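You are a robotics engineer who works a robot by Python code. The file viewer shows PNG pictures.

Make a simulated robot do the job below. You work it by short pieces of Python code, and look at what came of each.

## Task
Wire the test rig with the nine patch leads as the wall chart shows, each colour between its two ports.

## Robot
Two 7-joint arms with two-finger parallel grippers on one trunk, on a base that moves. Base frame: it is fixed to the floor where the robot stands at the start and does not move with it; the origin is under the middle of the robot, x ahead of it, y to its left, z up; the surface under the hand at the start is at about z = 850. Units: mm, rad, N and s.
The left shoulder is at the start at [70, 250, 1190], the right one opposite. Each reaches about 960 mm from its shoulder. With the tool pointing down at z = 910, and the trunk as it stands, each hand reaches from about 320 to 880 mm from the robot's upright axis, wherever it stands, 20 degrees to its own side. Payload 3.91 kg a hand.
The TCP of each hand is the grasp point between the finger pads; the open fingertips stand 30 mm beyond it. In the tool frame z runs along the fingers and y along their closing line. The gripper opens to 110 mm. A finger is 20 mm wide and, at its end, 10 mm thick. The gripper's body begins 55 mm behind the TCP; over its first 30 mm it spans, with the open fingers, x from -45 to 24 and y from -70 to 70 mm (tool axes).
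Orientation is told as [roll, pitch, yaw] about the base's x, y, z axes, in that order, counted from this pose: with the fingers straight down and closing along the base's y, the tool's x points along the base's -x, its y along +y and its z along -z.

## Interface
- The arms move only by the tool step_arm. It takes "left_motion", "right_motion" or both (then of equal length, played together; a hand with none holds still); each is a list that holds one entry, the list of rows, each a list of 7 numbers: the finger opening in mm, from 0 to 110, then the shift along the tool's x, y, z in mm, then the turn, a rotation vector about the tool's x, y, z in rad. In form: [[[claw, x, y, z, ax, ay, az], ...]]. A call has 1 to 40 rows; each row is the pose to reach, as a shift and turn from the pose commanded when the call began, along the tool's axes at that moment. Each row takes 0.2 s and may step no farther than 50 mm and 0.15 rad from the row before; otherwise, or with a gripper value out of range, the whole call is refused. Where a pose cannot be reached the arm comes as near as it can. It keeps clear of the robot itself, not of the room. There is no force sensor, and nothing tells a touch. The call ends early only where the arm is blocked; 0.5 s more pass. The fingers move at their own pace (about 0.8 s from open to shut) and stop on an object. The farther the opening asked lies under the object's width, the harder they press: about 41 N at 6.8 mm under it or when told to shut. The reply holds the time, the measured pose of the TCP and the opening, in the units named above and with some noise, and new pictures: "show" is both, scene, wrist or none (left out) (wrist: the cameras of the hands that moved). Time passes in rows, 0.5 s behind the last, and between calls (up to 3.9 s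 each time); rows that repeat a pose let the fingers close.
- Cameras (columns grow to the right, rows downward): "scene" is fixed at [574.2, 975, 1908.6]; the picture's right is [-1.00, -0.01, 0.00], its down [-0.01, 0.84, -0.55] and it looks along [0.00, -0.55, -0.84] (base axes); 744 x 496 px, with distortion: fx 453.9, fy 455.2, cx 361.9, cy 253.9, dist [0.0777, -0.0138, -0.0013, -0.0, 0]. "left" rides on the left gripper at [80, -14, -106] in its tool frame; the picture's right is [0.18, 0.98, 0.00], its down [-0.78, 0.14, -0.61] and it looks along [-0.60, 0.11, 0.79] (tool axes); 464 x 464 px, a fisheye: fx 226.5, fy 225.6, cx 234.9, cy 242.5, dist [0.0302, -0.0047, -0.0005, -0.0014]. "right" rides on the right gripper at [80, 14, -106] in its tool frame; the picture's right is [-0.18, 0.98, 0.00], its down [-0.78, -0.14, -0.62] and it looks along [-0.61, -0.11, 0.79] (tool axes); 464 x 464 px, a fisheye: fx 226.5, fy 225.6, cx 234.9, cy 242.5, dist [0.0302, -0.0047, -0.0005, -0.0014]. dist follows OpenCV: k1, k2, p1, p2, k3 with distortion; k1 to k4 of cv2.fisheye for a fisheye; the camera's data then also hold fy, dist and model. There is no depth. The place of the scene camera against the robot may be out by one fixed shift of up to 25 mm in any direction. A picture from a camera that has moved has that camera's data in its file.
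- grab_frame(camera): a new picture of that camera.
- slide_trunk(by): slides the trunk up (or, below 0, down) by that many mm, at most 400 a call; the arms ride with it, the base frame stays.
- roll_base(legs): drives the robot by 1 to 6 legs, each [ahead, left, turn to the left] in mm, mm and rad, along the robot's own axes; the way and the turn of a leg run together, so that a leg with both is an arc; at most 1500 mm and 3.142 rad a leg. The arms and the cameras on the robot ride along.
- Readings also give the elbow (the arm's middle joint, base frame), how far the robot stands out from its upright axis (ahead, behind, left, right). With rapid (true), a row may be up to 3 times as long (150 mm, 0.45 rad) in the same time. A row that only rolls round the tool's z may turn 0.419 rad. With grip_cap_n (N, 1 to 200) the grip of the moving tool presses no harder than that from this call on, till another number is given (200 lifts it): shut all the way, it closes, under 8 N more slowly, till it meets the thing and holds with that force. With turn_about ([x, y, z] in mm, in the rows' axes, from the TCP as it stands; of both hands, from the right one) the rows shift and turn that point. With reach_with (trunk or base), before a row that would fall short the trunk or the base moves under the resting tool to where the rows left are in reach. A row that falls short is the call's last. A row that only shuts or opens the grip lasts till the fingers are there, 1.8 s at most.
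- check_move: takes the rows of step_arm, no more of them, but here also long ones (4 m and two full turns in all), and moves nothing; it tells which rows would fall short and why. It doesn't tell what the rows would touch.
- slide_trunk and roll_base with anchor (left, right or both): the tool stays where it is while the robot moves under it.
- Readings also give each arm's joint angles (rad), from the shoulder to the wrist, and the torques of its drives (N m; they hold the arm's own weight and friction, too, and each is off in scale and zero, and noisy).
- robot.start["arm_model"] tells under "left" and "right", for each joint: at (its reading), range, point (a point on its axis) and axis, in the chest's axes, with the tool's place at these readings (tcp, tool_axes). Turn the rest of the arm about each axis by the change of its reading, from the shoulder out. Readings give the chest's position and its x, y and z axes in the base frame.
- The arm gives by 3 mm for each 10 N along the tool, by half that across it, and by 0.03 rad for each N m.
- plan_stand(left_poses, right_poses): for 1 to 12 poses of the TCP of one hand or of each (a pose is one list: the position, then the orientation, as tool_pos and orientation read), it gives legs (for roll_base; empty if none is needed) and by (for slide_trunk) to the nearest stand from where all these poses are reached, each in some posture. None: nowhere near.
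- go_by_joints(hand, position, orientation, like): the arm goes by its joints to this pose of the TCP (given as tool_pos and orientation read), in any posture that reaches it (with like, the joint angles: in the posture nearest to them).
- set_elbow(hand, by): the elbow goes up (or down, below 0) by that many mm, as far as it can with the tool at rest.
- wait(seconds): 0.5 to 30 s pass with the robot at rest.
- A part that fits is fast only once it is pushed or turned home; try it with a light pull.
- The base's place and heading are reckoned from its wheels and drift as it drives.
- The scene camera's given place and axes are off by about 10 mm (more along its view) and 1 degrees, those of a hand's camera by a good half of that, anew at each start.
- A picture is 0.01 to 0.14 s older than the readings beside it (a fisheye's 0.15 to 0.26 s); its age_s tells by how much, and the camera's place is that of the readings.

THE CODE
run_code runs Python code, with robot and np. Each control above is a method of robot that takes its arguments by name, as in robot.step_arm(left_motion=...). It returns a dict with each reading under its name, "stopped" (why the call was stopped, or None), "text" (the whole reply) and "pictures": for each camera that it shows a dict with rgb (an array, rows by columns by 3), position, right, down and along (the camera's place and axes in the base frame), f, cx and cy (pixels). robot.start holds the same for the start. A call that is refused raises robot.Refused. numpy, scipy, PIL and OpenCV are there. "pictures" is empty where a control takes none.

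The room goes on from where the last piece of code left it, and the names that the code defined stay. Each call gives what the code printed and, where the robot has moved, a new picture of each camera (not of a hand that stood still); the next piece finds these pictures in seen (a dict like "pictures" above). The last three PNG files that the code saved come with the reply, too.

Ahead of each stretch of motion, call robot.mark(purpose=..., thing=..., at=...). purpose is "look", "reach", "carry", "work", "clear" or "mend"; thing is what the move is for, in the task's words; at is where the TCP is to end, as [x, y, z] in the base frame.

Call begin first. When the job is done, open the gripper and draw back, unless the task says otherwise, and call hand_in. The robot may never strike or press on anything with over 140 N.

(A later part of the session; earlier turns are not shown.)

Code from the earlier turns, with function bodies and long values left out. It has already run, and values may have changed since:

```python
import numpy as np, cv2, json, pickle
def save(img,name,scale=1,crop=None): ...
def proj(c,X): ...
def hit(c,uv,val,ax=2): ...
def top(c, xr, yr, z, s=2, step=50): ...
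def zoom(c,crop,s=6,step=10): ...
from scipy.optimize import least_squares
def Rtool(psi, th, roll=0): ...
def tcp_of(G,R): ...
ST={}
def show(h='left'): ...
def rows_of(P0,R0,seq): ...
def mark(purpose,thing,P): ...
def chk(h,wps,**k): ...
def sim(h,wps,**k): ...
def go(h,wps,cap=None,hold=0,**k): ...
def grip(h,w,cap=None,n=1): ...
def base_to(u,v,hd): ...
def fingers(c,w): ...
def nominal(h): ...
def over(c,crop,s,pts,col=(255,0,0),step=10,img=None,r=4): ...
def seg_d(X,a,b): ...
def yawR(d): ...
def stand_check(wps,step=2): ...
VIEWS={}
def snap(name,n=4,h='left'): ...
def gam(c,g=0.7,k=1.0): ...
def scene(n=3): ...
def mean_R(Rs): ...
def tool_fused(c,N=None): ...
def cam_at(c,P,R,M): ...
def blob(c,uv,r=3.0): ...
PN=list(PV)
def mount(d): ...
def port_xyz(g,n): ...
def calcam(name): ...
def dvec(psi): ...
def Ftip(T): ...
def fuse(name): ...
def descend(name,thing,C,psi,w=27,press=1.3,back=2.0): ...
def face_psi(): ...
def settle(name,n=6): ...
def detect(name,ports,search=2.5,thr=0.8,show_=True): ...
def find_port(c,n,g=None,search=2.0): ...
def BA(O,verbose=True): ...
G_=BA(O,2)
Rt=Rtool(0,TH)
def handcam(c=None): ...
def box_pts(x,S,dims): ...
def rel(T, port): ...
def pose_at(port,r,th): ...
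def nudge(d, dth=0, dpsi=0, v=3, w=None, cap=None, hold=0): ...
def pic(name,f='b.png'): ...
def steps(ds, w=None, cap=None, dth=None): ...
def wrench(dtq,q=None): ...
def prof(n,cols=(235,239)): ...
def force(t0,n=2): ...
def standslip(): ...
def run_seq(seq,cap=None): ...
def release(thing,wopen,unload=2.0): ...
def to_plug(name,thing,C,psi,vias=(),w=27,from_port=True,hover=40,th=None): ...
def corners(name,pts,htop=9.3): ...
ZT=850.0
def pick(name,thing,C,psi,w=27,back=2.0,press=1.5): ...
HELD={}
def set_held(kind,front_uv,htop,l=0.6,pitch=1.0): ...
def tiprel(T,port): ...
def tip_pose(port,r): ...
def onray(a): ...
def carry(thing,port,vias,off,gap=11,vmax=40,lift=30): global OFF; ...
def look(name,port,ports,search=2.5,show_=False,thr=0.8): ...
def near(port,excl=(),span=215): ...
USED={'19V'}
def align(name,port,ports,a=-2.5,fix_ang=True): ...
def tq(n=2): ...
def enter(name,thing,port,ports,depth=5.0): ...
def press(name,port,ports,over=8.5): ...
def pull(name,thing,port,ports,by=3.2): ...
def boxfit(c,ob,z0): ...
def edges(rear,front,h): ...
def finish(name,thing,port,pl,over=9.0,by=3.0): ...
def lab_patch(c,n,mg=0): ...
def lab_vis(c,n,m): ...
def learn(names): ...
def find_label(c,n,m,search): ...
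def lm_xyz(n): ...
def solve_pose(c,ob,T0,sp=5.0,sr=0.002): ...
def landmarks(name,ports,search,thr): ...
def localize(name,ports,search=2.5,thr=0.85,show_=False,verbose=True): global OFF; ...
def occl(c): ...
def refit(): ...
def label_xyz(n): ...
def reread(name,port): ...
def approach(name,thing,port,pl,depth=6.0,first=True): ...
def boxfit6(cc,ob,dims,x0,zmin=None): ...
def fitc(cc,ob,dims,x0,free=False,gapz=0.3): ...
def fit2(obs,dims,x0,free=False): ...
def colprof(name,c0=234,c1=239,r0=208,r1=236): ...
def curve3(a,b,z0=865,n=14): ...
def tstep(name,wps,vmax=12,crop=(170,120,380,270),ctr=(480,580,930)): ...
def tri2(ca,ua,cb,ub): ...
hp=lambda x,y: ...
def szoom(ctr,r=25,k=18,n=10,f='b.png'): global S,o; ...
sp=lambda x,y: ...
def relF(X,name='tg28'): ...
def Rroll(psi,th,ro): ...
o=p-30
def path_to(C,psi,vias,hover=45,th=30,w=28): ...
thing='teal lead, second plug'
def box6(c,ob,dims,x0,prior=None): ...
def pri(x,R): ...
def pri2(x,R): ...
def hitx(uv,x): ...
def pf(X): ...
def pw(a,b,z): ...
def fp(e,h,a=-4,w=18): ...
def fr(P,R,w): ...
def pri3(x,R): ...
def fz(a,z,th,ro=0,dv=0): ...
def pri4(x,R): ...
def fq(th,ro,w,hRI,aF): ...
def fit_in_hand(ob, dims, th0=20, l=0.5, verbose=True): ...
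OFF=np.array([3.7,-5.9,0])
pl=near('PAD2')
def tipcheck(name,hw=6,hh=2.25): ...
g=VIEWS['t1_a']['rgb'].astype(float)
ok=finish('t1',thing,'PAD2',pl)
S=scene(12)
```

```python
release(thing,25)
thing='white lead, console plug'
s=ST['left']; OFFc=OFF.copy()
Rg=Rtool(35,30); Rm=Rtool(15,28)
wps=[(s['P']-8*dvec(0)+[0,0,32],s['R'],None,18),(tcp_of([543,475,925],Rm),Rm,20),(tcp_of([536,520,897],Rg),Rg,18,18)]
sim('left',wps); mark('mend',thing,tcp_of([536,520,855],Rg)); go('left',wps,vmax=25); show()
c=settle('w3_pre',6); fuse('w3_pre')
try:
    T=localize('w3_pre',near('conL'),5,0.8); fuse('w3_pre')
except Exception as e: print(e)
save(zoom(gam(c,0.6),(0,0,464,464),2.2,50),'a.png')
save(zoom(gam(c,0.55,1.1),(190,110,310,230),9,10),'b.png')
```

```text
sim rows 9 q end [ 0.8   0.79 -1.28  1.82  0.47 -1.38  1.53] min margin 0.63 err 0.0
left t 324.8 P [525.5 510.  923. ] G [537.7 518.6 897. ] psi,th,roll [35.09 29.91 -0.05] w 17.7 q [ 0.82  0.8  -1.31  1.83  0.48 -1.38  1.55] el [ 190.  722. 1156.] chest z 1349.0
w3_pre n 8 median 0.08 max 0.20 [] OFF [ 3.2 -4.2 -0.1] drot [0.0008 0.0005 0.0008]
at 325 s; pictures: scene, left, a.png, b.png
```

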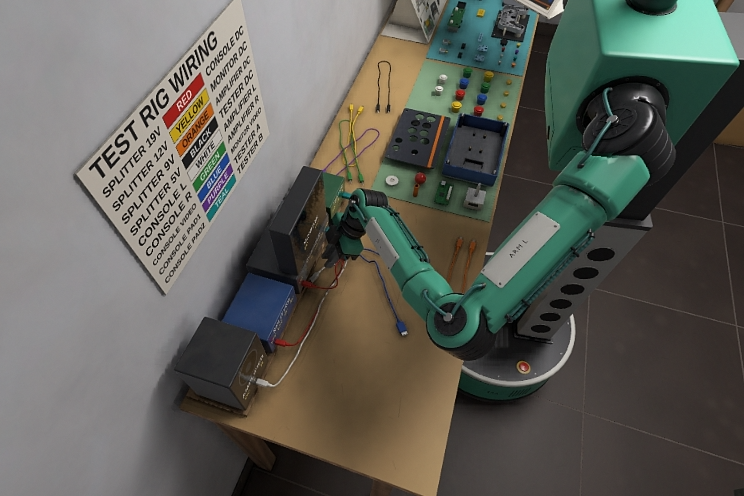

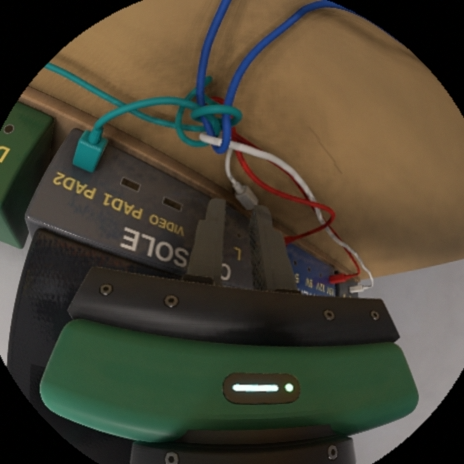

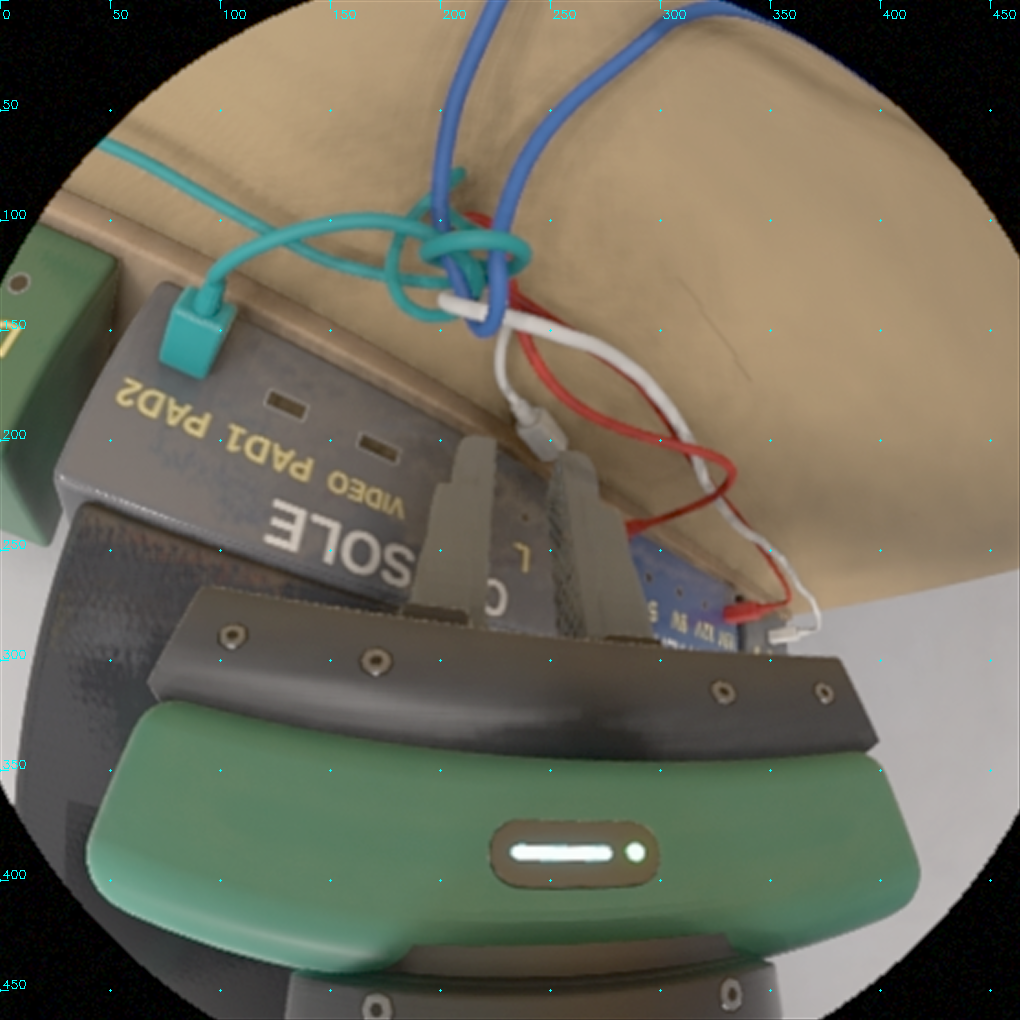

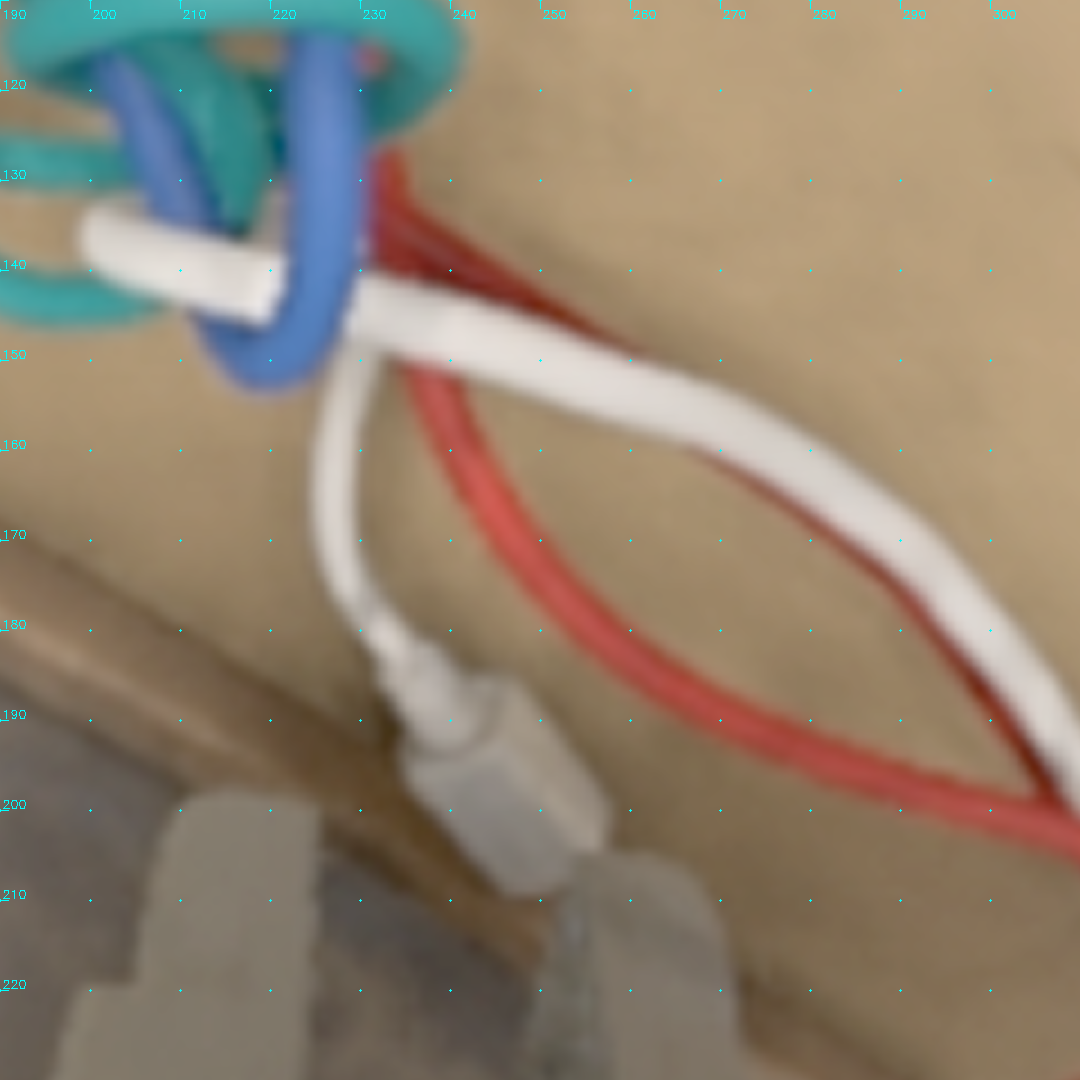

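```python
ca=calcam('w3_pre'); cb=calcam('t1_e')
save(zoom(gam(VIEWS['t1_e'],0.55,1.1),(295,115,415,240),8.5,10),'a.png')
obw=[((-1,-1,1),(234.3,195.3)),((-1,1,1),(242.8,194.5)),((-1,1,-1),(247,185.5)),((1,-1,1),(246.5,209.5)),((1,1,-1),(258,201))]
xw,Rw,res=box6(ca,obw,[26,11.5,10],[559,553,855,72,0,0],pri); print(xw.round(1),res.round(1))
print(hit(ca,[(235,184),(230,176),(227,167),(228,155),(230,149)],854.5).round(0))
print('board',hit(ca,[(190,178),(215,192),(245,214)],862).round(0),hit(ca,[(190,169),(215,183)],850).round(0))
```

```text
[564.2 546.  856.4  73.2   0.6  11.8] [-1.5  0.1  1.2  0.3 -0.1 -0.2 -0.5  0.3  0.9 -0.2 -0.1]
[[559. 526. 854.]
 [554. 516. 854.]
 [548. 507. 854.]
 [537. 498. 854.]
 [532. 495. 854.]]
board [[573. 490. 862.]
 [573. 516. 862.]
 [578. 560. 862.]] [[577. 490. 850.]
 [576. 517. 850.]]
at 325 s; pictures: a.png
```

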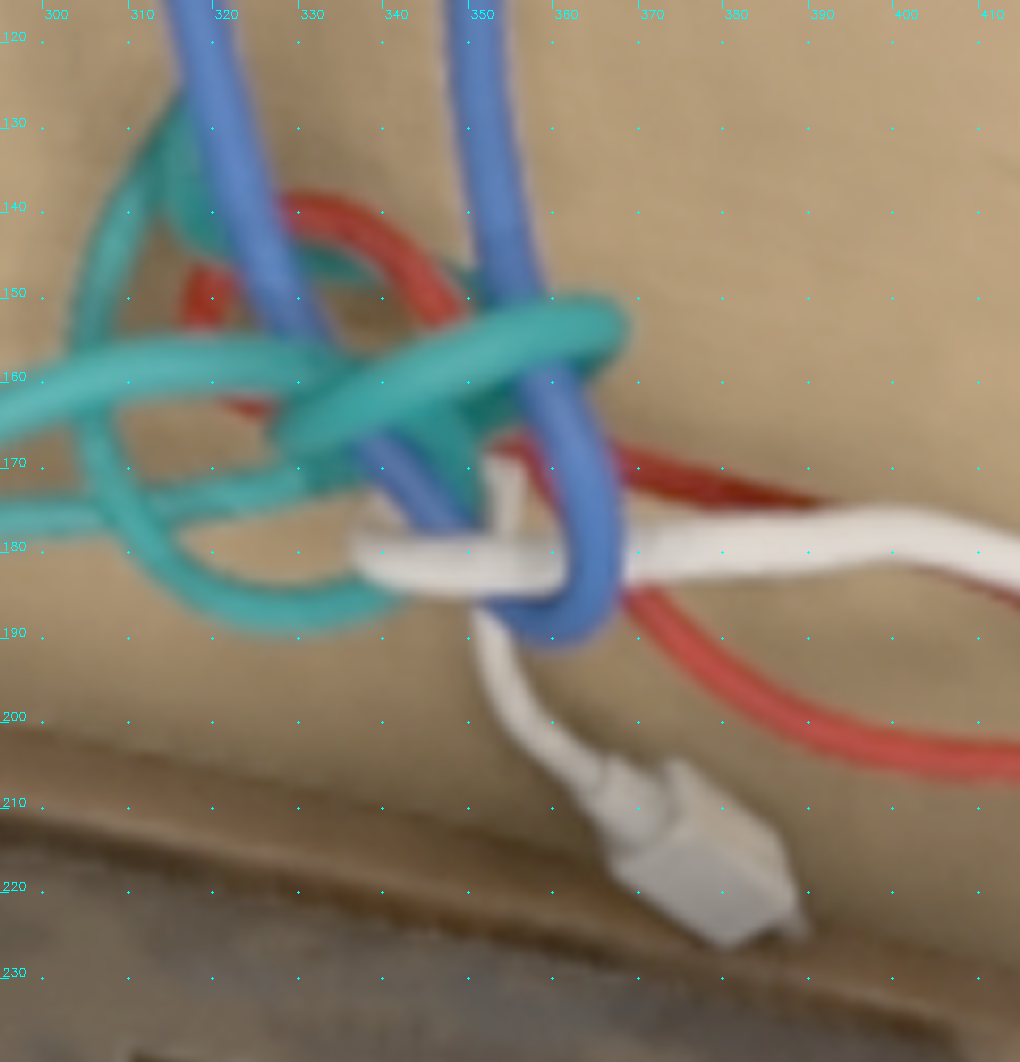

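```python
def tri(ca,ua,cb,ub):
    f=lambda X: np.r_[proj(ca,[X])[0]-ua,proj(cb,[X])[0]-ub]
    s_=least_squares(f,[510,480,880]); return s_.x.round(1),s_.fun.round(1)
print('blue top',tri(ca,(226,142),cb,(365,181)))
print('teal loop',tri(ca,(225,108),cb,(355,154)))
print('white tip of bight',tri(ca,(200,137),cb,(337,180)))
print('plug corner',tri(ca,(234.3,195.3),cb,(366.5,216)),tri(ca,(246.5,209.5),cb,(380.5,226.5)))
print('boot end',tri(ca,(235,184),cb,(365.5,207)))
def curve_depth(ca,ua,cb,poly,z0=852,z1=915):
    poly=np.array(poly,float); t=np.linspace(0,1,30)[:,None]; Q=np.concatenate([poly[i]*(1-t)+poly[i+1]*t for i in range(len(poly)-1)])
    zs=np.arange(z0,z1,0.5); X=np.array([hit(ca,[ua],z)[0] for z in zs]); p=proj(cb,X); d=np.linalg.norm(p[:,None]-Q[None],axis=2).min(1); i=d.argmin(); return X[i].round(1),d[i].round(1)
wp=[(354,169),(354,177),(352,188),(354,196),(358,201),(365,207)]
for ua in [(230,176),(227,167),(228,155)]: print('white',curve_depth(ca,ua,cb,wp))
rp=[(355,167),(370,185),(380,195),(395,202.5),(410,204),(440,207)]
for ua in [(238,151),(245,168),(258,183),(280,195)]: print('red',curve_depth(ca,ua,cb,rp))
wp2=[(340,181),(370,180),(400,178.5),(415,181),(435,192)]
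for ua in [(240,147),(265,155),(285,167)]: print('white2',curve_depth(ca,ua,cb,wp2))
```

```text
blue top (array([496.5, 464.9, 898.1]), array([-0.4,  0.6,  0.3, -0.8]))
teal loop (array([487.3, 454.8, 891.7]), array([-0.8,  0.9,  0.6, -1.3]))
white tip of bight (array([512.3, 460. , 885.6]), array([ 0.1, -0.1, -0.1,  0.2]))
plug corner (array([573. , 539. , 852.6]), array([ 0.3, -0.5, -0.2,  0.6])) (array([574.2, 557.1, 859.5]), array([ 0. , -0.1, -0. ,  0.1]))
boot end (array([557.4, 524.8, 855.8]), array([ 0. , -0.1, -0. ,  0.1]))
white (array([556.6, 517.7, 852. ]), np.float64(0.3))
white (array([550. , 508.2, 852. ]), np.float64(1.0))
white (array([539.3, 499.4, 852. ]), np.float64(0.4))
red (array([519.1, 491.6, 867.5]), np.float64(0.1))
red (array([516.4, 496.4, 880.5]), np.float64(0.1))
red (array([509.3, 500.7, 893. ]), np.float64(0.6))
red (array([531.7, 553.4, 862.5]), np.float64(0.0))
white2 (array([494.1, 471.4, 897.5]), np.float64(0.1))
white2 (array([490.8, 484.7, 894.5]), np.float64(0.2))
white2 (array([495.1, 507.7, 883.5]), np.float64(0.1))
at 325 s; pictures: none, as the robot has not moved
```

```python
def ridge(p,psi,th=30,h=0):
    R=Rtool(psi,th); return np.array([p[0],p[1],850+h])-R@np.array([10,0,30]),R
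Pd,Rd=ridge((546.5,506),37,30,-0.7)
mark('mend',thing,Pd)
go('left',[(Pd+[0,0,16],Rd,14,14),(Pd,Rd,14,7)]); show()
grip('left',0); print('w',ST['left']['w'])
c=snap('w3_pinch',4); 
save(zoom(gam(c,0.55,1.1),(190,150,310,270),8,10),'b.png')
```

```text
left t 326.9 P [537.1 507.  880. ] G [549.2 516.  854.1] psi,th,roll [36.98 30.14 -0.15] w 14.8 q [ 0.79  0.74 -1.33  1.71  0.43 -1.32  1.58] el [ 201.  701. 1135.] chest z 1350.0
w 2.0
at 328 s; pictures: scene, left, b.png
```

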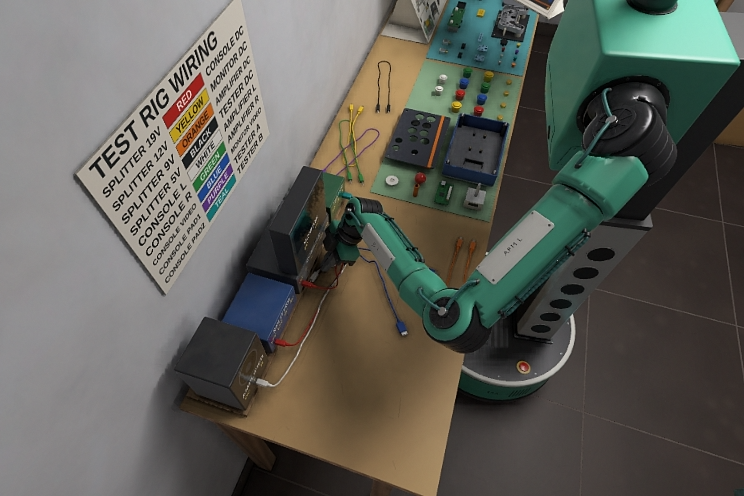

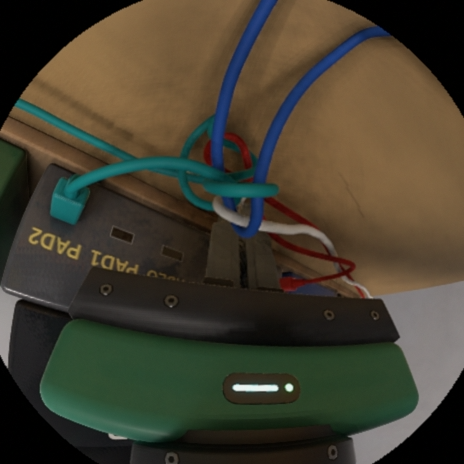

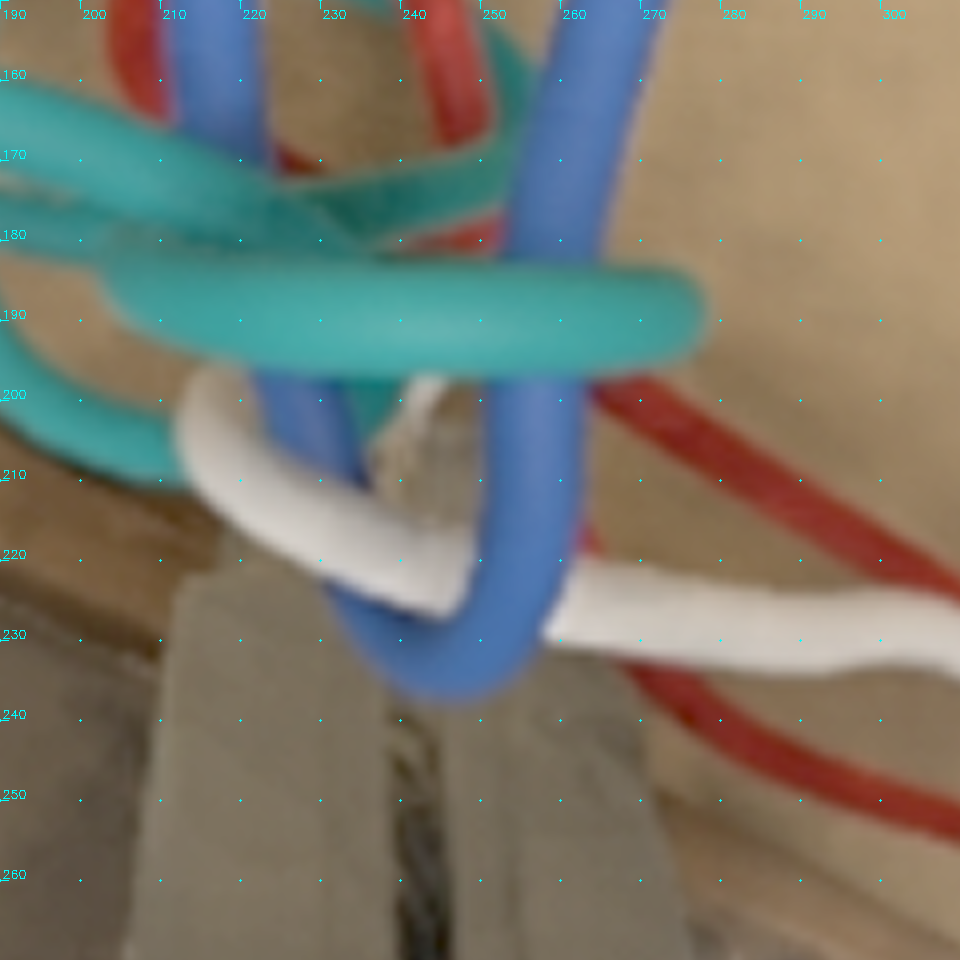

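```python
fuse('w3_pinch'); s=ST['left']; r0=s['P']+s['R']@np.array([10,0,30]); print(r0.round(1))
P1_,R1_=ridge(r0[:2]+[-12,4],33,30,3); P2_,R2_=ridge(r0[:2]+[-33,22],24,30,1.5)
mark('mend',thing,P2_); go('left',[(P1_,R1_,0),(P2_,R2_,0)],vmax=9); show()
c=settle('w3_tow',5); T=fuse('w3_tow')
save(zoom(gam(c,0.55,1.1),(150,130,350,290),5.5,10),'a.png')
szoom((530,540,870),r=45,k=11)
```

```text
[540.5 510.3 850.1]
left t 329.4 P [503.7 530.2 881.2] G [517.2 536.3 855.2] psi,th,roll [24.18 29.74  0.1 ] w 1.9 q [ 0.78  0.88 -1.38  1.81  0.44 -1.16  1.43] el [ 161.  736. 1160.] chest z 1350.0
at 330 s; pictures: scene, left, a.png, b.png
```

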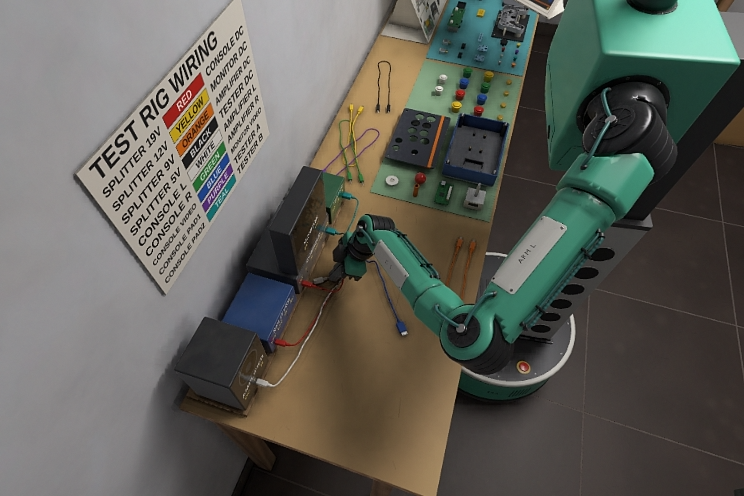

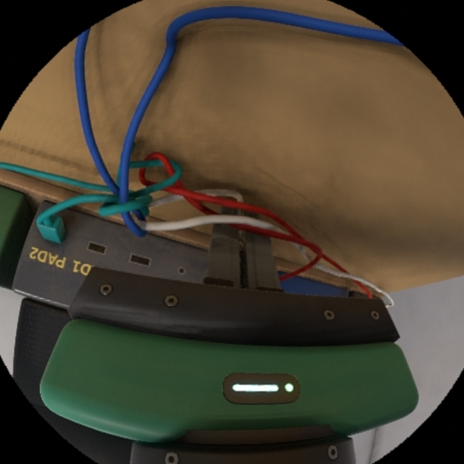

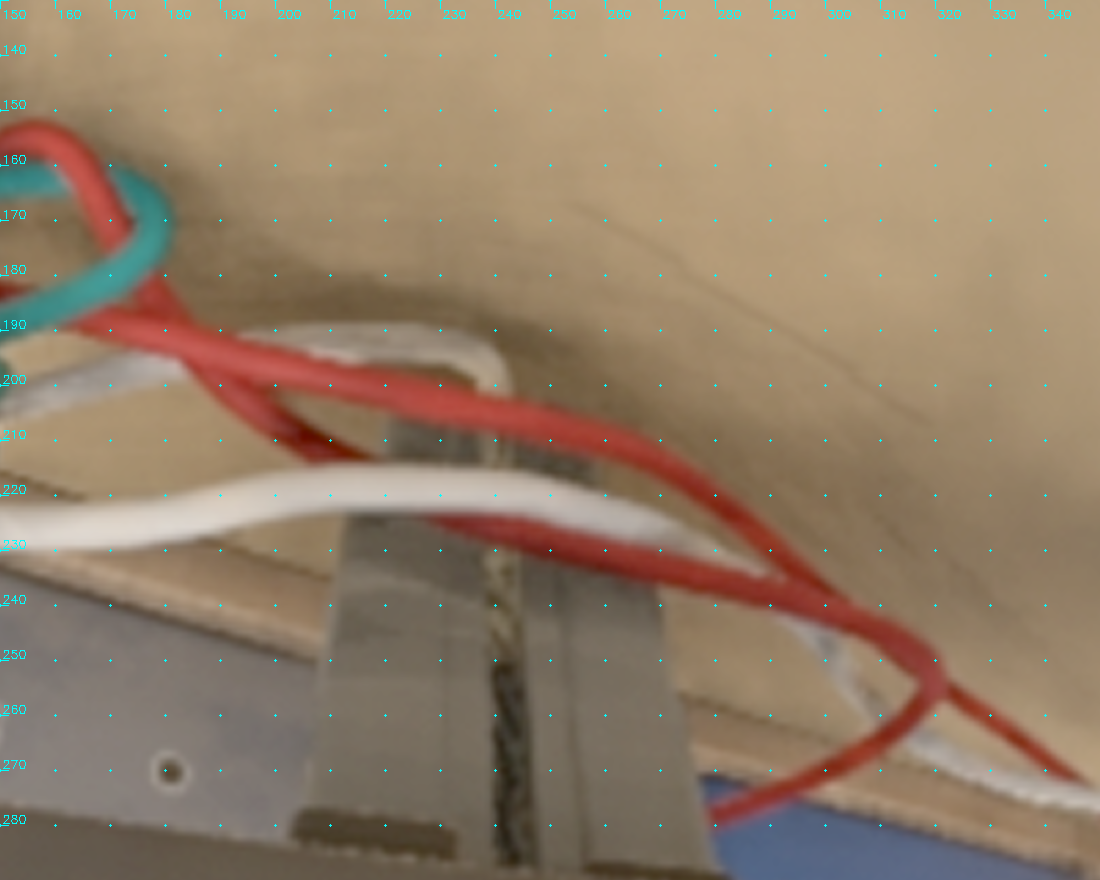

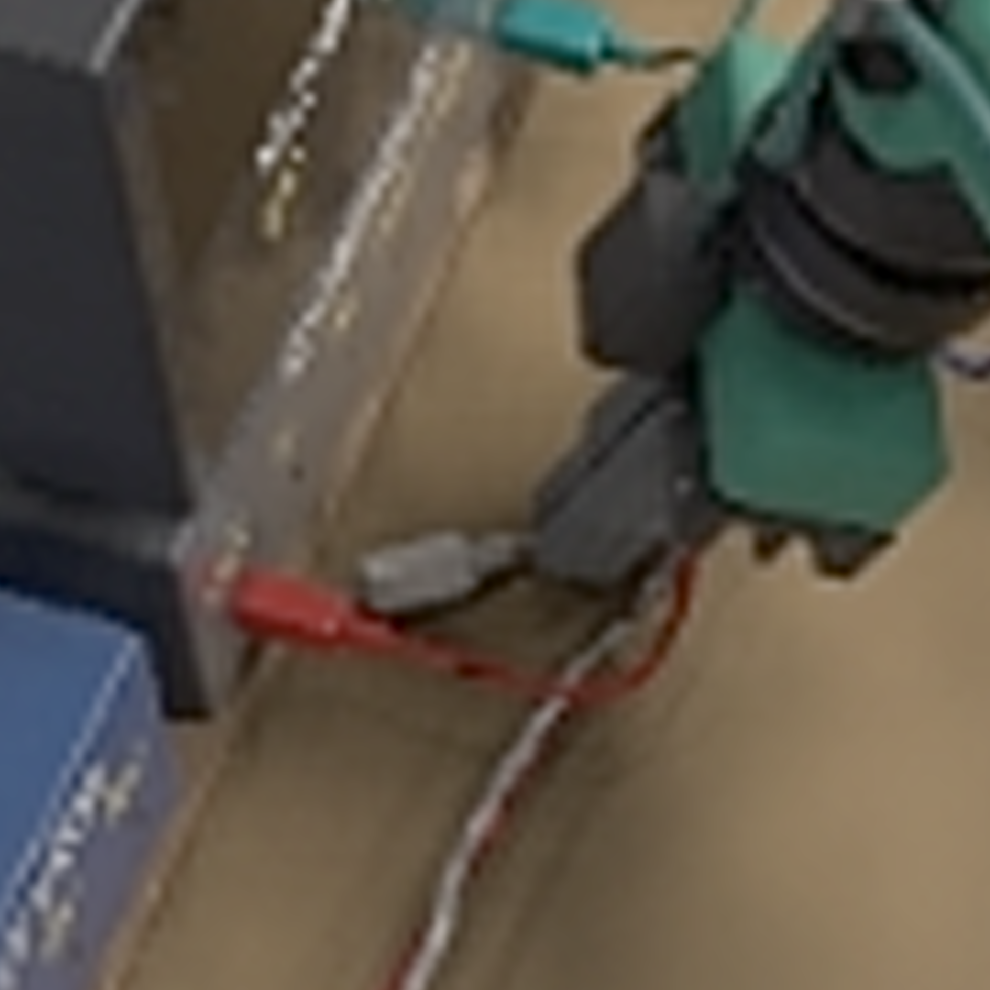

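```python
X=hit(S,[o+np.array(p)/11 for p in [(470,565),(368,583)]],857); print(X.round(1)); Cw=X.mean(0); dw=X[1]-X[0]; psw=np.degrees(np.arctan2(dw[1],dw[0])); print(Cw.round(1),psw)
s=ST['left']; Rg=Rtool(30,30); F=np.array([Cw[0]-1,Cw[1],873])-2*dvec(30)
mark('reach',thing,tcp_of(F-[0,0,18],Rg))
run_seq([(s['P'],s['R'],22)])
go('left',[(s['P']+[7,3,14],s['R'],22),(tcp_of(F,Rg),Rg,23)],vmax=12); show()
c=settle('w4_pre',6); T=localize('w4_pre',near('conL'),5,0.8); fuse('w4_pre')
save(zoom(gam(c,0.55,1.1),(200,160,280,245),12,5),'b.png')
```

```text
[[533.4 552.3 857. ]
 [554.6 564.7 857. ]]
[544.  558.5 857. ] 30.412037373673545
left t 332.1 P [527.3 550.2 898.5] G [540.4 557.8 872.6] psi,th,roll [29.82 30.19  0.15] w 21.7 q [ 0.81  0.86 -1.34  1.76  0.48 -1.2   1.44] el [ 171.  736. 1165.] chest z 1350.0
w4_pre n 8 median 0.05 max 0.08 [] OFF [ 3.8 -3.  -0.1] drot [-0.0001 -0.0001 -0.0017]
at 333 s; pictures: scene, left, b.png
```

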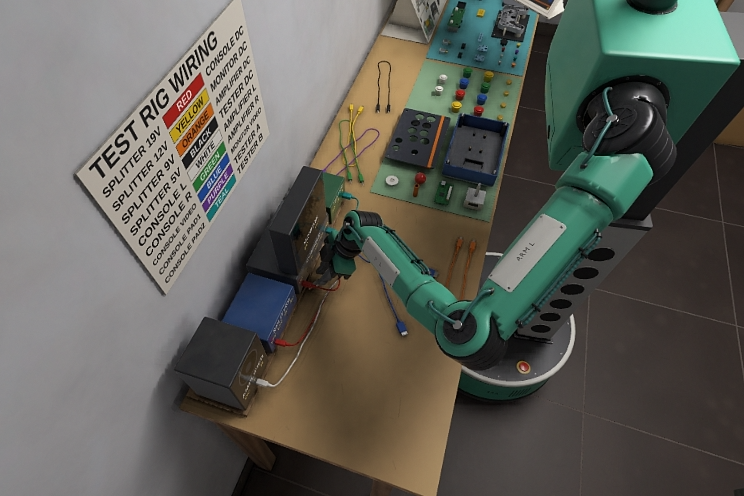

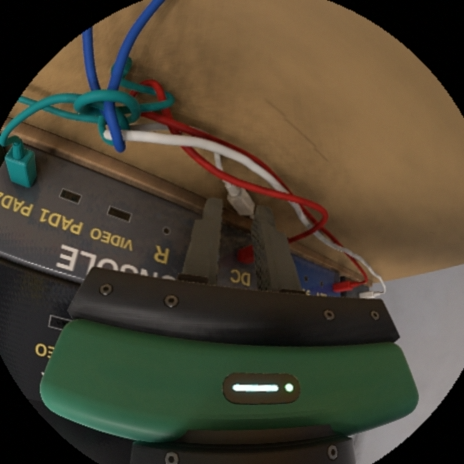

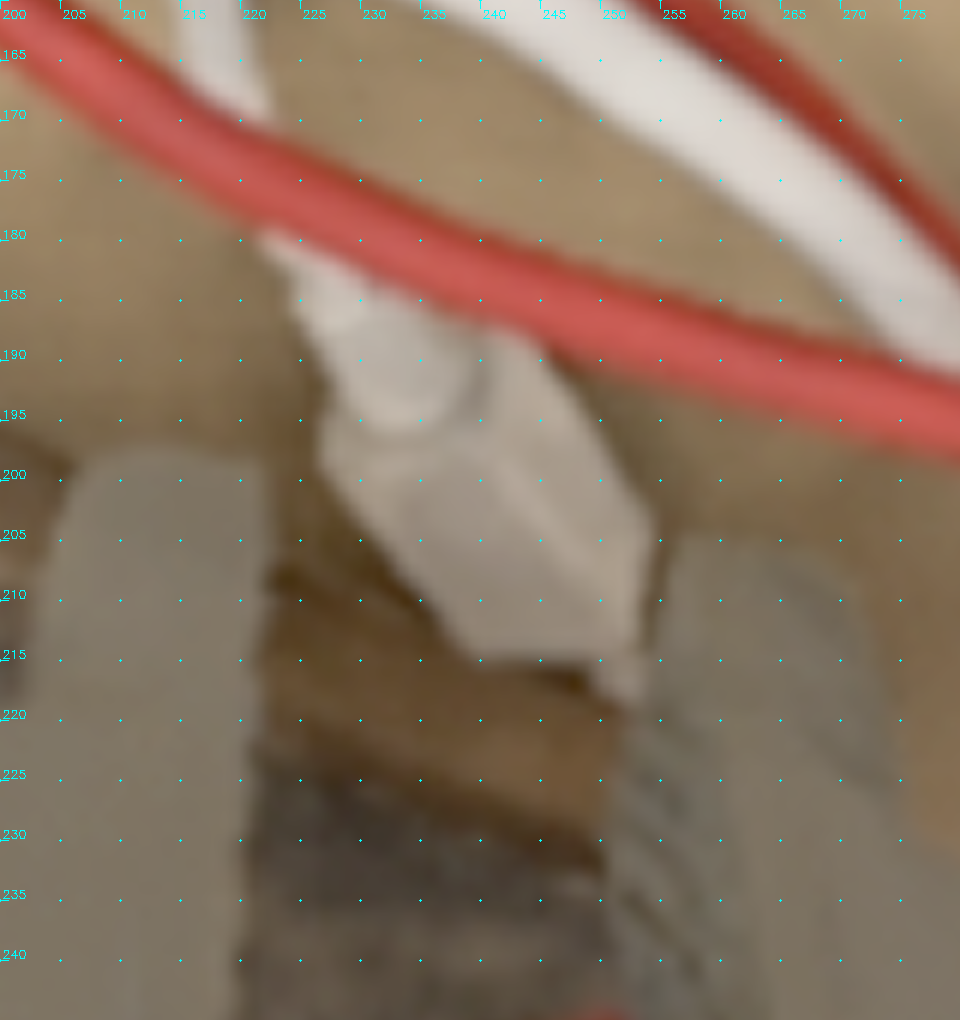

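```python
ca=calcam('w4_pre')
obw=[((-1,-1,1),(226.3,199)),((-1,1,1),(240.5,197.5)),((-1,1,-1),(243,186)),((1,-1,1),(239.3,215)),((1,1,1),(252.5,214.3)),((1,1,-1),(254.7,204))]
for dims in ([26,11.5,10],[25,11,9.5],[26,11,9]):
    xw,Rw,res=box6(ca,obw,dims,[552,560,855,55,0,0],pri); print(xw.round(1),res.round(1))
print(Ftip(T).round(1))
```

```text
[550.2 562.1 855.9  61.8  -1.7   5.8] [-0.4 -0.3  0.3  0.3 -0.1 -0.2  0.1  0.1  0.3  0.4 -0.2 -0.3 -0.1]
[550.4 562.3 855.8  62.6  -0.6   6.3] [ 0.2 -0.5  0.   0.1 -0.3  0.4  0.5 -0.2  0.   0.1 -0.4  0.   0.1]
[550.1 562.  856.1  61.7  -2.3   5.9] [ 0.1 -0.6  0.2 -0.  -0.4  0.7  0.5 -0.4  0.2 -0.1 -0.6  0.3  0.1]
[544.4 554.5 872.8]
at 333 s; pictures: none, as the robot has not moved
```

```python
pick('w4',thing,np.array([550.0,561.8]),42,w=27.5,back=2.0)
print(colprof('w4_grip').round(0))
```

```text
left t 334.3 P [534.3 554.  880.7] G [545.6 564.  854.8] psi,th,roll [41.77 30.14 -0.1 ] w 28.0 q [ 0.8   0.8  -1.32  1.68  0.46 -1.3   1.61] el [ 188.  720. 1151.] chest z 1350.0
F cmd [548.51 560.46 853.5 ] F meas [545.44 564.09 854.62] [41.81 30.19 -0.09] [14.91  7.08  7.63  4.18 -0.19  0.1   0.27]
grip [544.64 563.67 854.79] [41.87 30.21 -0.09] w 10.7
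[74. 75. 77. 77. 76. 72. 65. 51. 39. 47. 59. 67. 68. 65. 64. 63. 62. 63. 63. 65. 67. 68. 69. 70. 70. 62. 47. 31.]
at 335 s; pictures: scene, left, a.png
```

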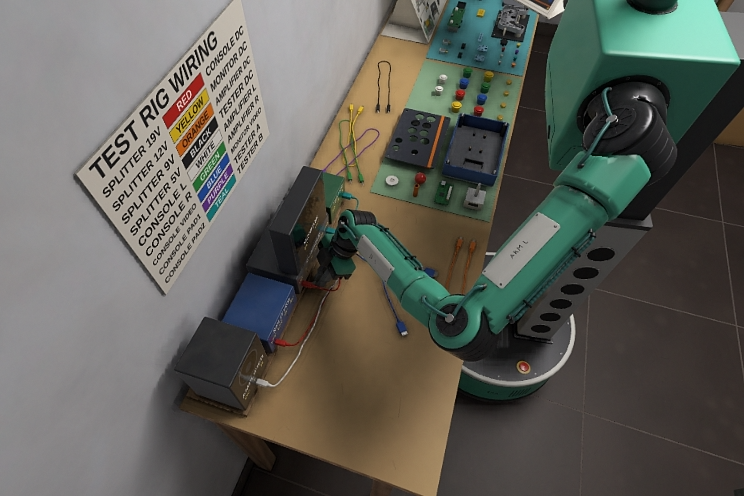

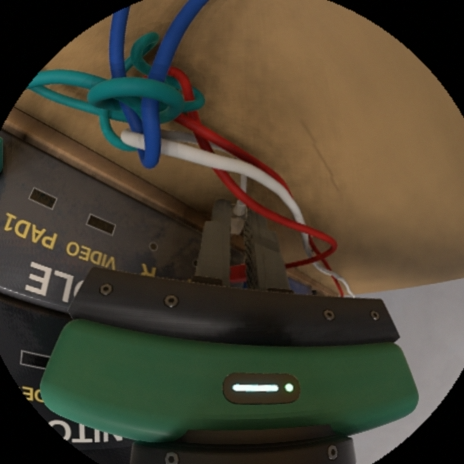

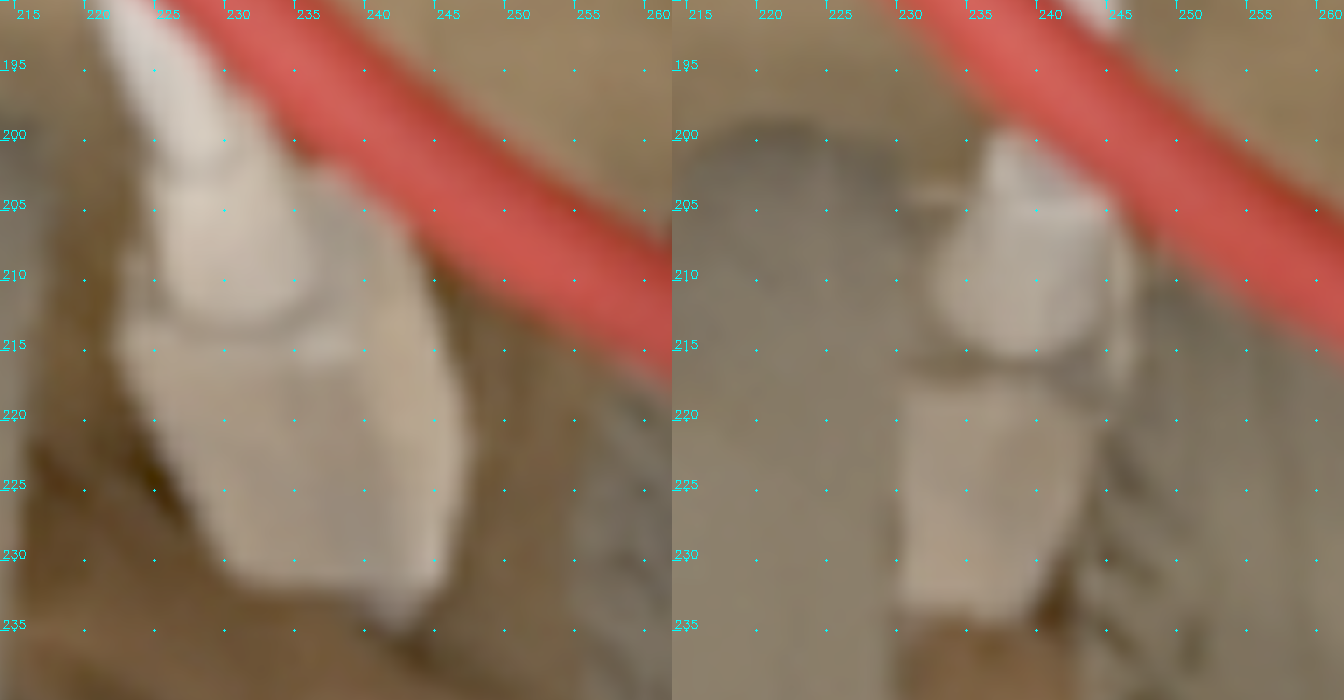

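```python
set_held('RCA',(236,234.2),3.2,pitch=1)
fuse('w4_grip'); OFF=np.array([3.4,-2.3,-0.3]); th=HELD['th']
Pa,Rf=tip_pose('conL',onray(-17)); Pb,_=tip_pose('conL',onray(-11))
Rm=Rtool(24,th)
wps=[(tcp_of([538,560,870],Rm),Rm,0,12),(Pa-OFF,Rf,0),(Pb-OFF,Rf,0,7)]
sim('left',wps,vmax=14); mark('carry',thing,tip_pose('conL',[12.5,0,0])[0]-OFF); go('left',wps,vmax=14); show()
pl=near('conL'); r=look('w4_a','conL',pl,5,True); pic('w4_a')
```

```text
shoulder a 25.5 tip [37.97  0.6  -2.42] slope 0.44
sim rows 9 q end [ 0.81  1.01 -1.33  1.83  0.65 -0.89  0.9 ] min margin 0.68 err 0.0
left t 337.5 P [513.4 558.5 917.3] G [528.7 558.5 891.5] psi,th,roll [ 0.4  30.71 -0.2 ] w 10.7 q [ 0.89  1.02 -1.43  1.83  0.65 -0.86  0.94] el [ 141.  771. 1212.] chest z 1349.0
w4_a n 16 median 0.08 max 0.16 [] OFF [ 3.3 -1.5  0.6] drot [ 0.0004 -0.0004 -0.0002]
  tip [-11.57   0.67   4.06] off ray [ 0.67 -1.01] ang [ 0.05 30.78 -0.19] w 10.7
at 338 s; pictures: scene, left, ports.png, b.png
```

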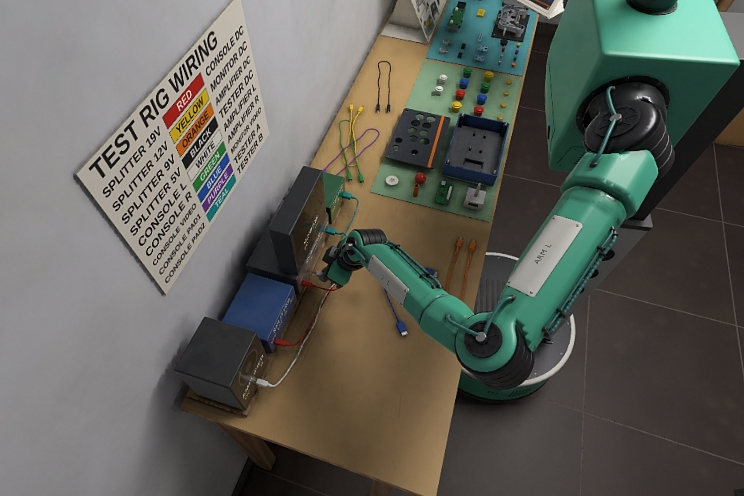

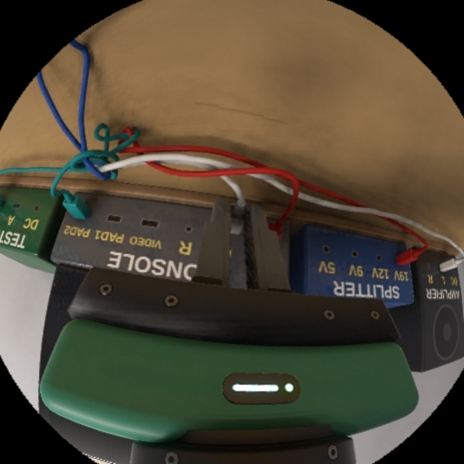

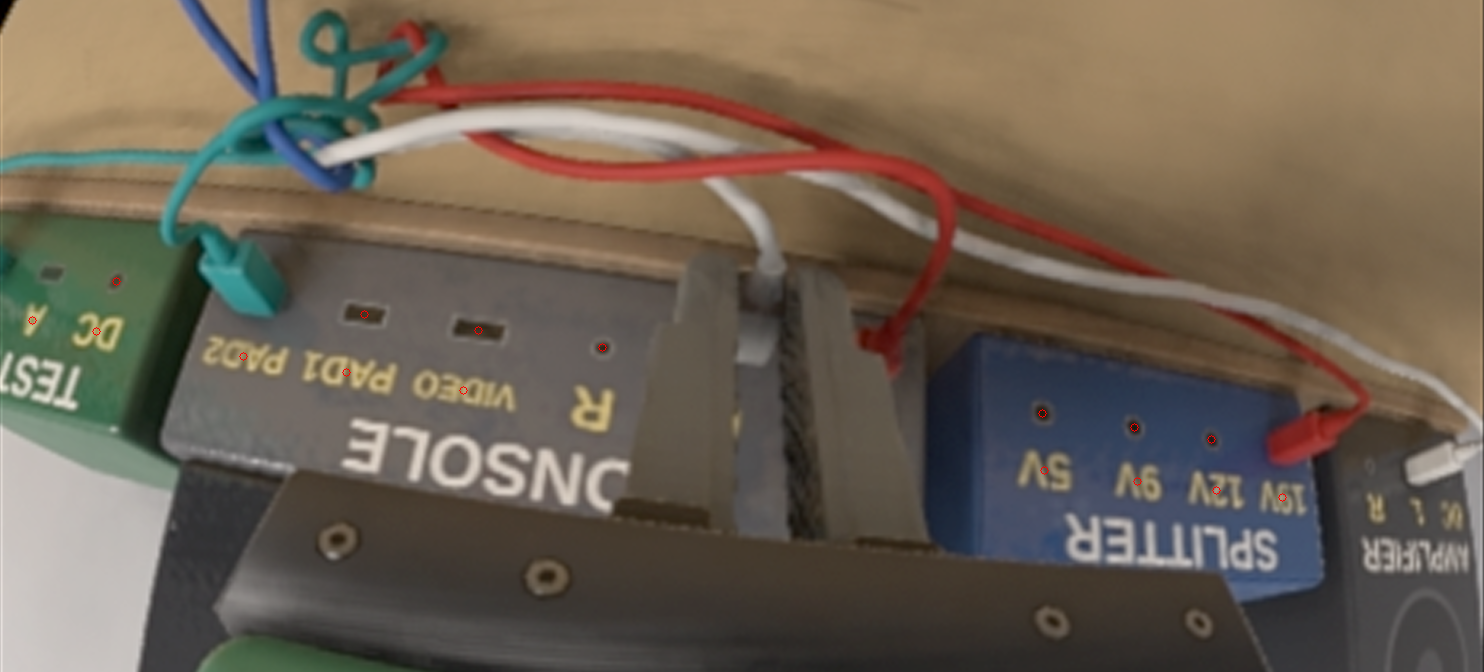

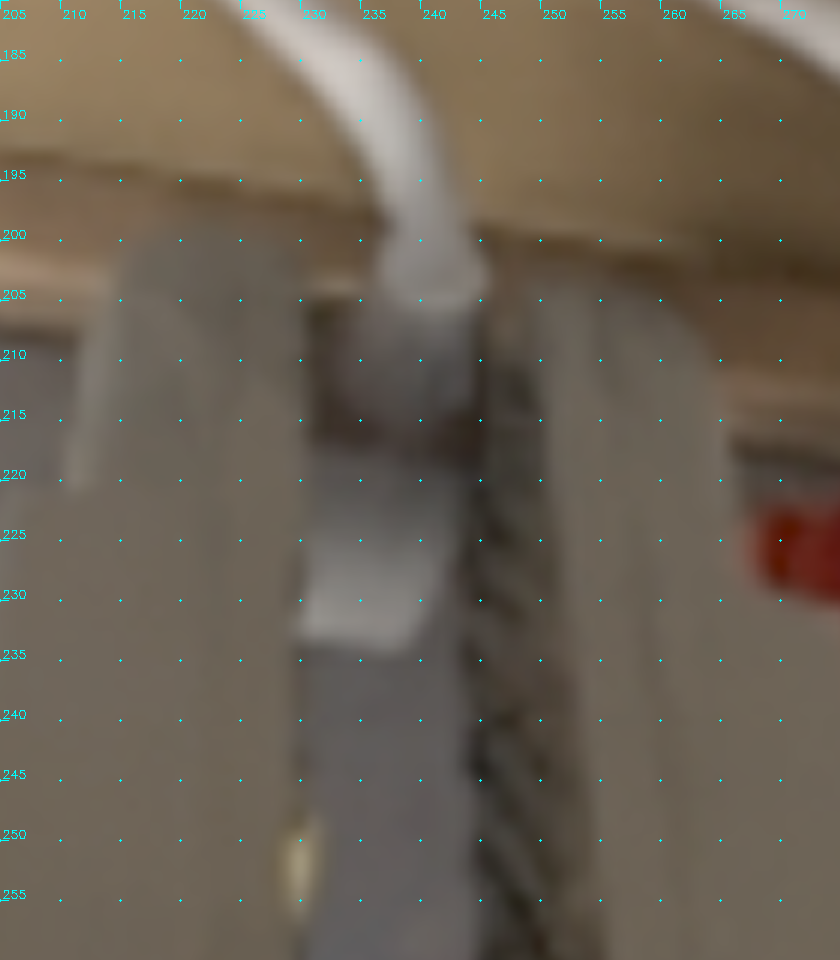

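```python
names=[n for n in VIEWS if n.endswith('_grip') or n.endswith('_e')]; print(names)
def edge_rows(name):
    g=VIEWS[name]['rgb'].astype(float)[210:240,234:239].mean(1); d=np.abs(np.diff(g,axis=0)).sum(1); return [(210.5+i,int(d[i])) for i in np.argsort(-d)[:5]]
ports_of={}
for n in names:
    if n.endswith('_e') and n in G_['T']:
        T=G_['T'][n]; F=Ftip(T); p=min(PN,key=lambda q:np.linalg.norm(port_xyz(G_,q)-F)); print(n,p,rel(T,p),VIEWS[n]['w'])
sel=[n for n in names if n[0]=='w' and n.endswith('_e')]+['w4_a']
save(np.hstack([zoom(gam(VIEWS[n],0.55,1.2),(222,198,254,240),12,5) for n in sel]),'a.png'); print(sel)
```

```text
['red1_grip', 'red1_e', 'red2_grip', 'red2_e', 'teal1_grip', 'teal1_e', 'white1_grip', 'white1_e', 'white2_grip', 'white2_e', 't0_grip', 't0B_e', 't1_grip', 't1_e', 'w4_grip']
red1_e 19V (array([-22.3 ,  -0.64,   0.67]), array([-0.09, 30.98, -0.06])) 10.9
red2_e conDC (array([-18.4 ,  -0.52,   2.97]), array([-0.08, 31.68,  0.29])) 10.6
teal1_e PAD2 (array([-17.83,  -0.59,   1.56]), array([ 0.04, 31.08, -0.29])) 14.6
white1_e ampL (array([-17.6 ,  -0.48,   1.3 ]), array([ 0.01, 31.38,  0.05])) 10.8
white2_e conL (array([-19.12,  -0.85,   1.62]), array([ 0.23, 34.55,  0.25])) 10.6
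t0B_e tB (array([-16.92,  -0.72,  -0.12]), array([ 0.19, 30.04, -0.01])) 14.7
t1_e PAD2 (array([-20.15,  -0.72,  -0.05]), array([ 0.2 , 24.15, -0.07])) 14.5
['white1_e', 'white2_e', 'w4_a']
at 338 s; pictures: a.png
```

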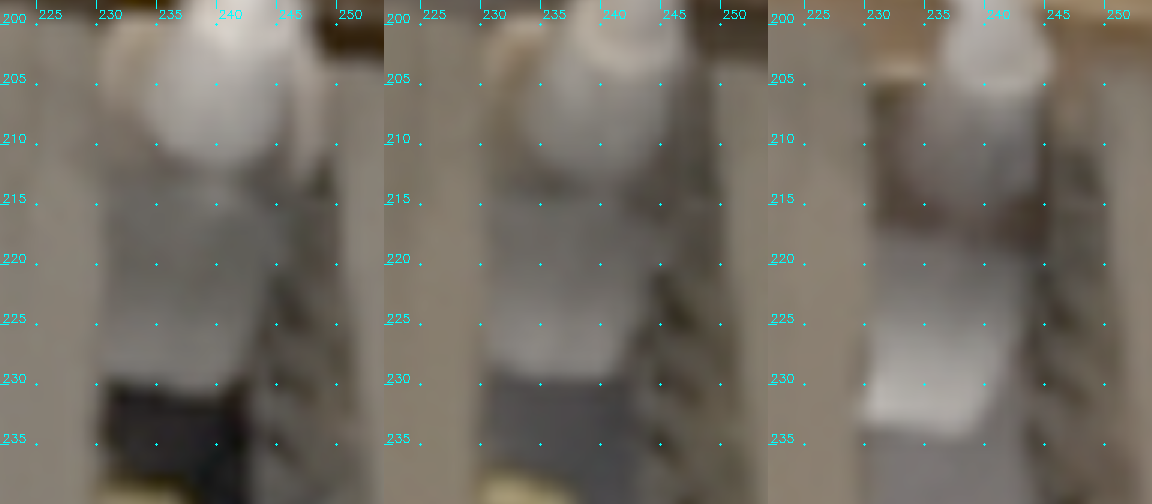

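```python
c=snap('w4_a2',14)
ch=handcam()
def edge_cols(img,rows,c0=232,c1=250):
    out=[]
    for r in rows:
        g=img[r,c0:c1].astype(float).mean(1); d=-np.diff(g); i=d.argmax(); a,b,c_=d[max(i-1,0)],d[i],d[min(i+1,len(d)-1)]
        out.append(round(c0+i+0.5+0.5*(a-c_)/(a-2*b+c_),2))
    return out
for n,rows in (('white1_e',range(220,230)),('white2_e',range(220,229)),('w4_a2',range(223,233)),('w4_grip',range(223,233))):
    e=edge_cols(VIEWS[n]['rgb'],rows); X=hit(ch,list(zip(e,rows)),3.7); print(n,e,'\n   a',X[:,0].round(0),'l',X[:,1].round(1))
save(np.hstack([zoom(gam(VIEWS[n],0.6,1.3),(222,198,254,240),16,0) for n in ('white1_e','w4_a2')]),'a.png')
```

```text
white1_e [np.float64(245.79), np.float64(244.17), np.float64(244.17), np.float64(244.07), np.float64(243.39), np.float64(243.18), np.float64(242.93), np.float64(242.25), np.float64(241.68), np.float64(241.26)] 
   a [-1.  1.  2.  4.  6.  7.  9. 10. 12. 14.] l [6.6 5.8 6.1 6.3 6.1 6.3 6.4 6.3 6.2 6.2]
white2_e [np.float64(245.63), np.float64(244.09), np.float64(243.91), np.float64(243.82), np.float64(243.43), np.float64(242.93), np.float64(242.15), np.float64(241.74), np.float64(241.26)] 
   a [-1.  1.  2.  4.  6.  7.  9. 11. 12.] l [6.5 5.7 5.9 6.1 6.2 6.1 5.9 5.9 5.9]
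w4_a2 [np.float64(243.31), np.float64(243.15), np.float64(243.1), np.float64(243.07), np.float64(242.27), np.float64(241.92), np.float64(241.68), np.float64(240.58), np.float64(240.39), np.float64(239.79)] 
   a [ 4.  6.  7.  9. 10. 12. 14. 16. 18. 19.] l [5.8 6.  6.2 6.5 6.3 6.3 6.5 6.  6.2 6.1]
w4_grip [np.float64(243.91), np.float64(243.42), np.float64(243.24), np.float64(243.11), np.float64(242.77), np.float64(242.05), np.float64(241.49), np.float64(240.79), np.float64(240.58), np.float64(240.29)] 
   a [ 4.  6.  7.  9. 10. 12. 14. 16. 17. 19.] l [6.2 6.2 6.3 6.5 6.6 6.4 6.3 6.1 6.3 6.4]
at 338 s; pictures: a.png
```

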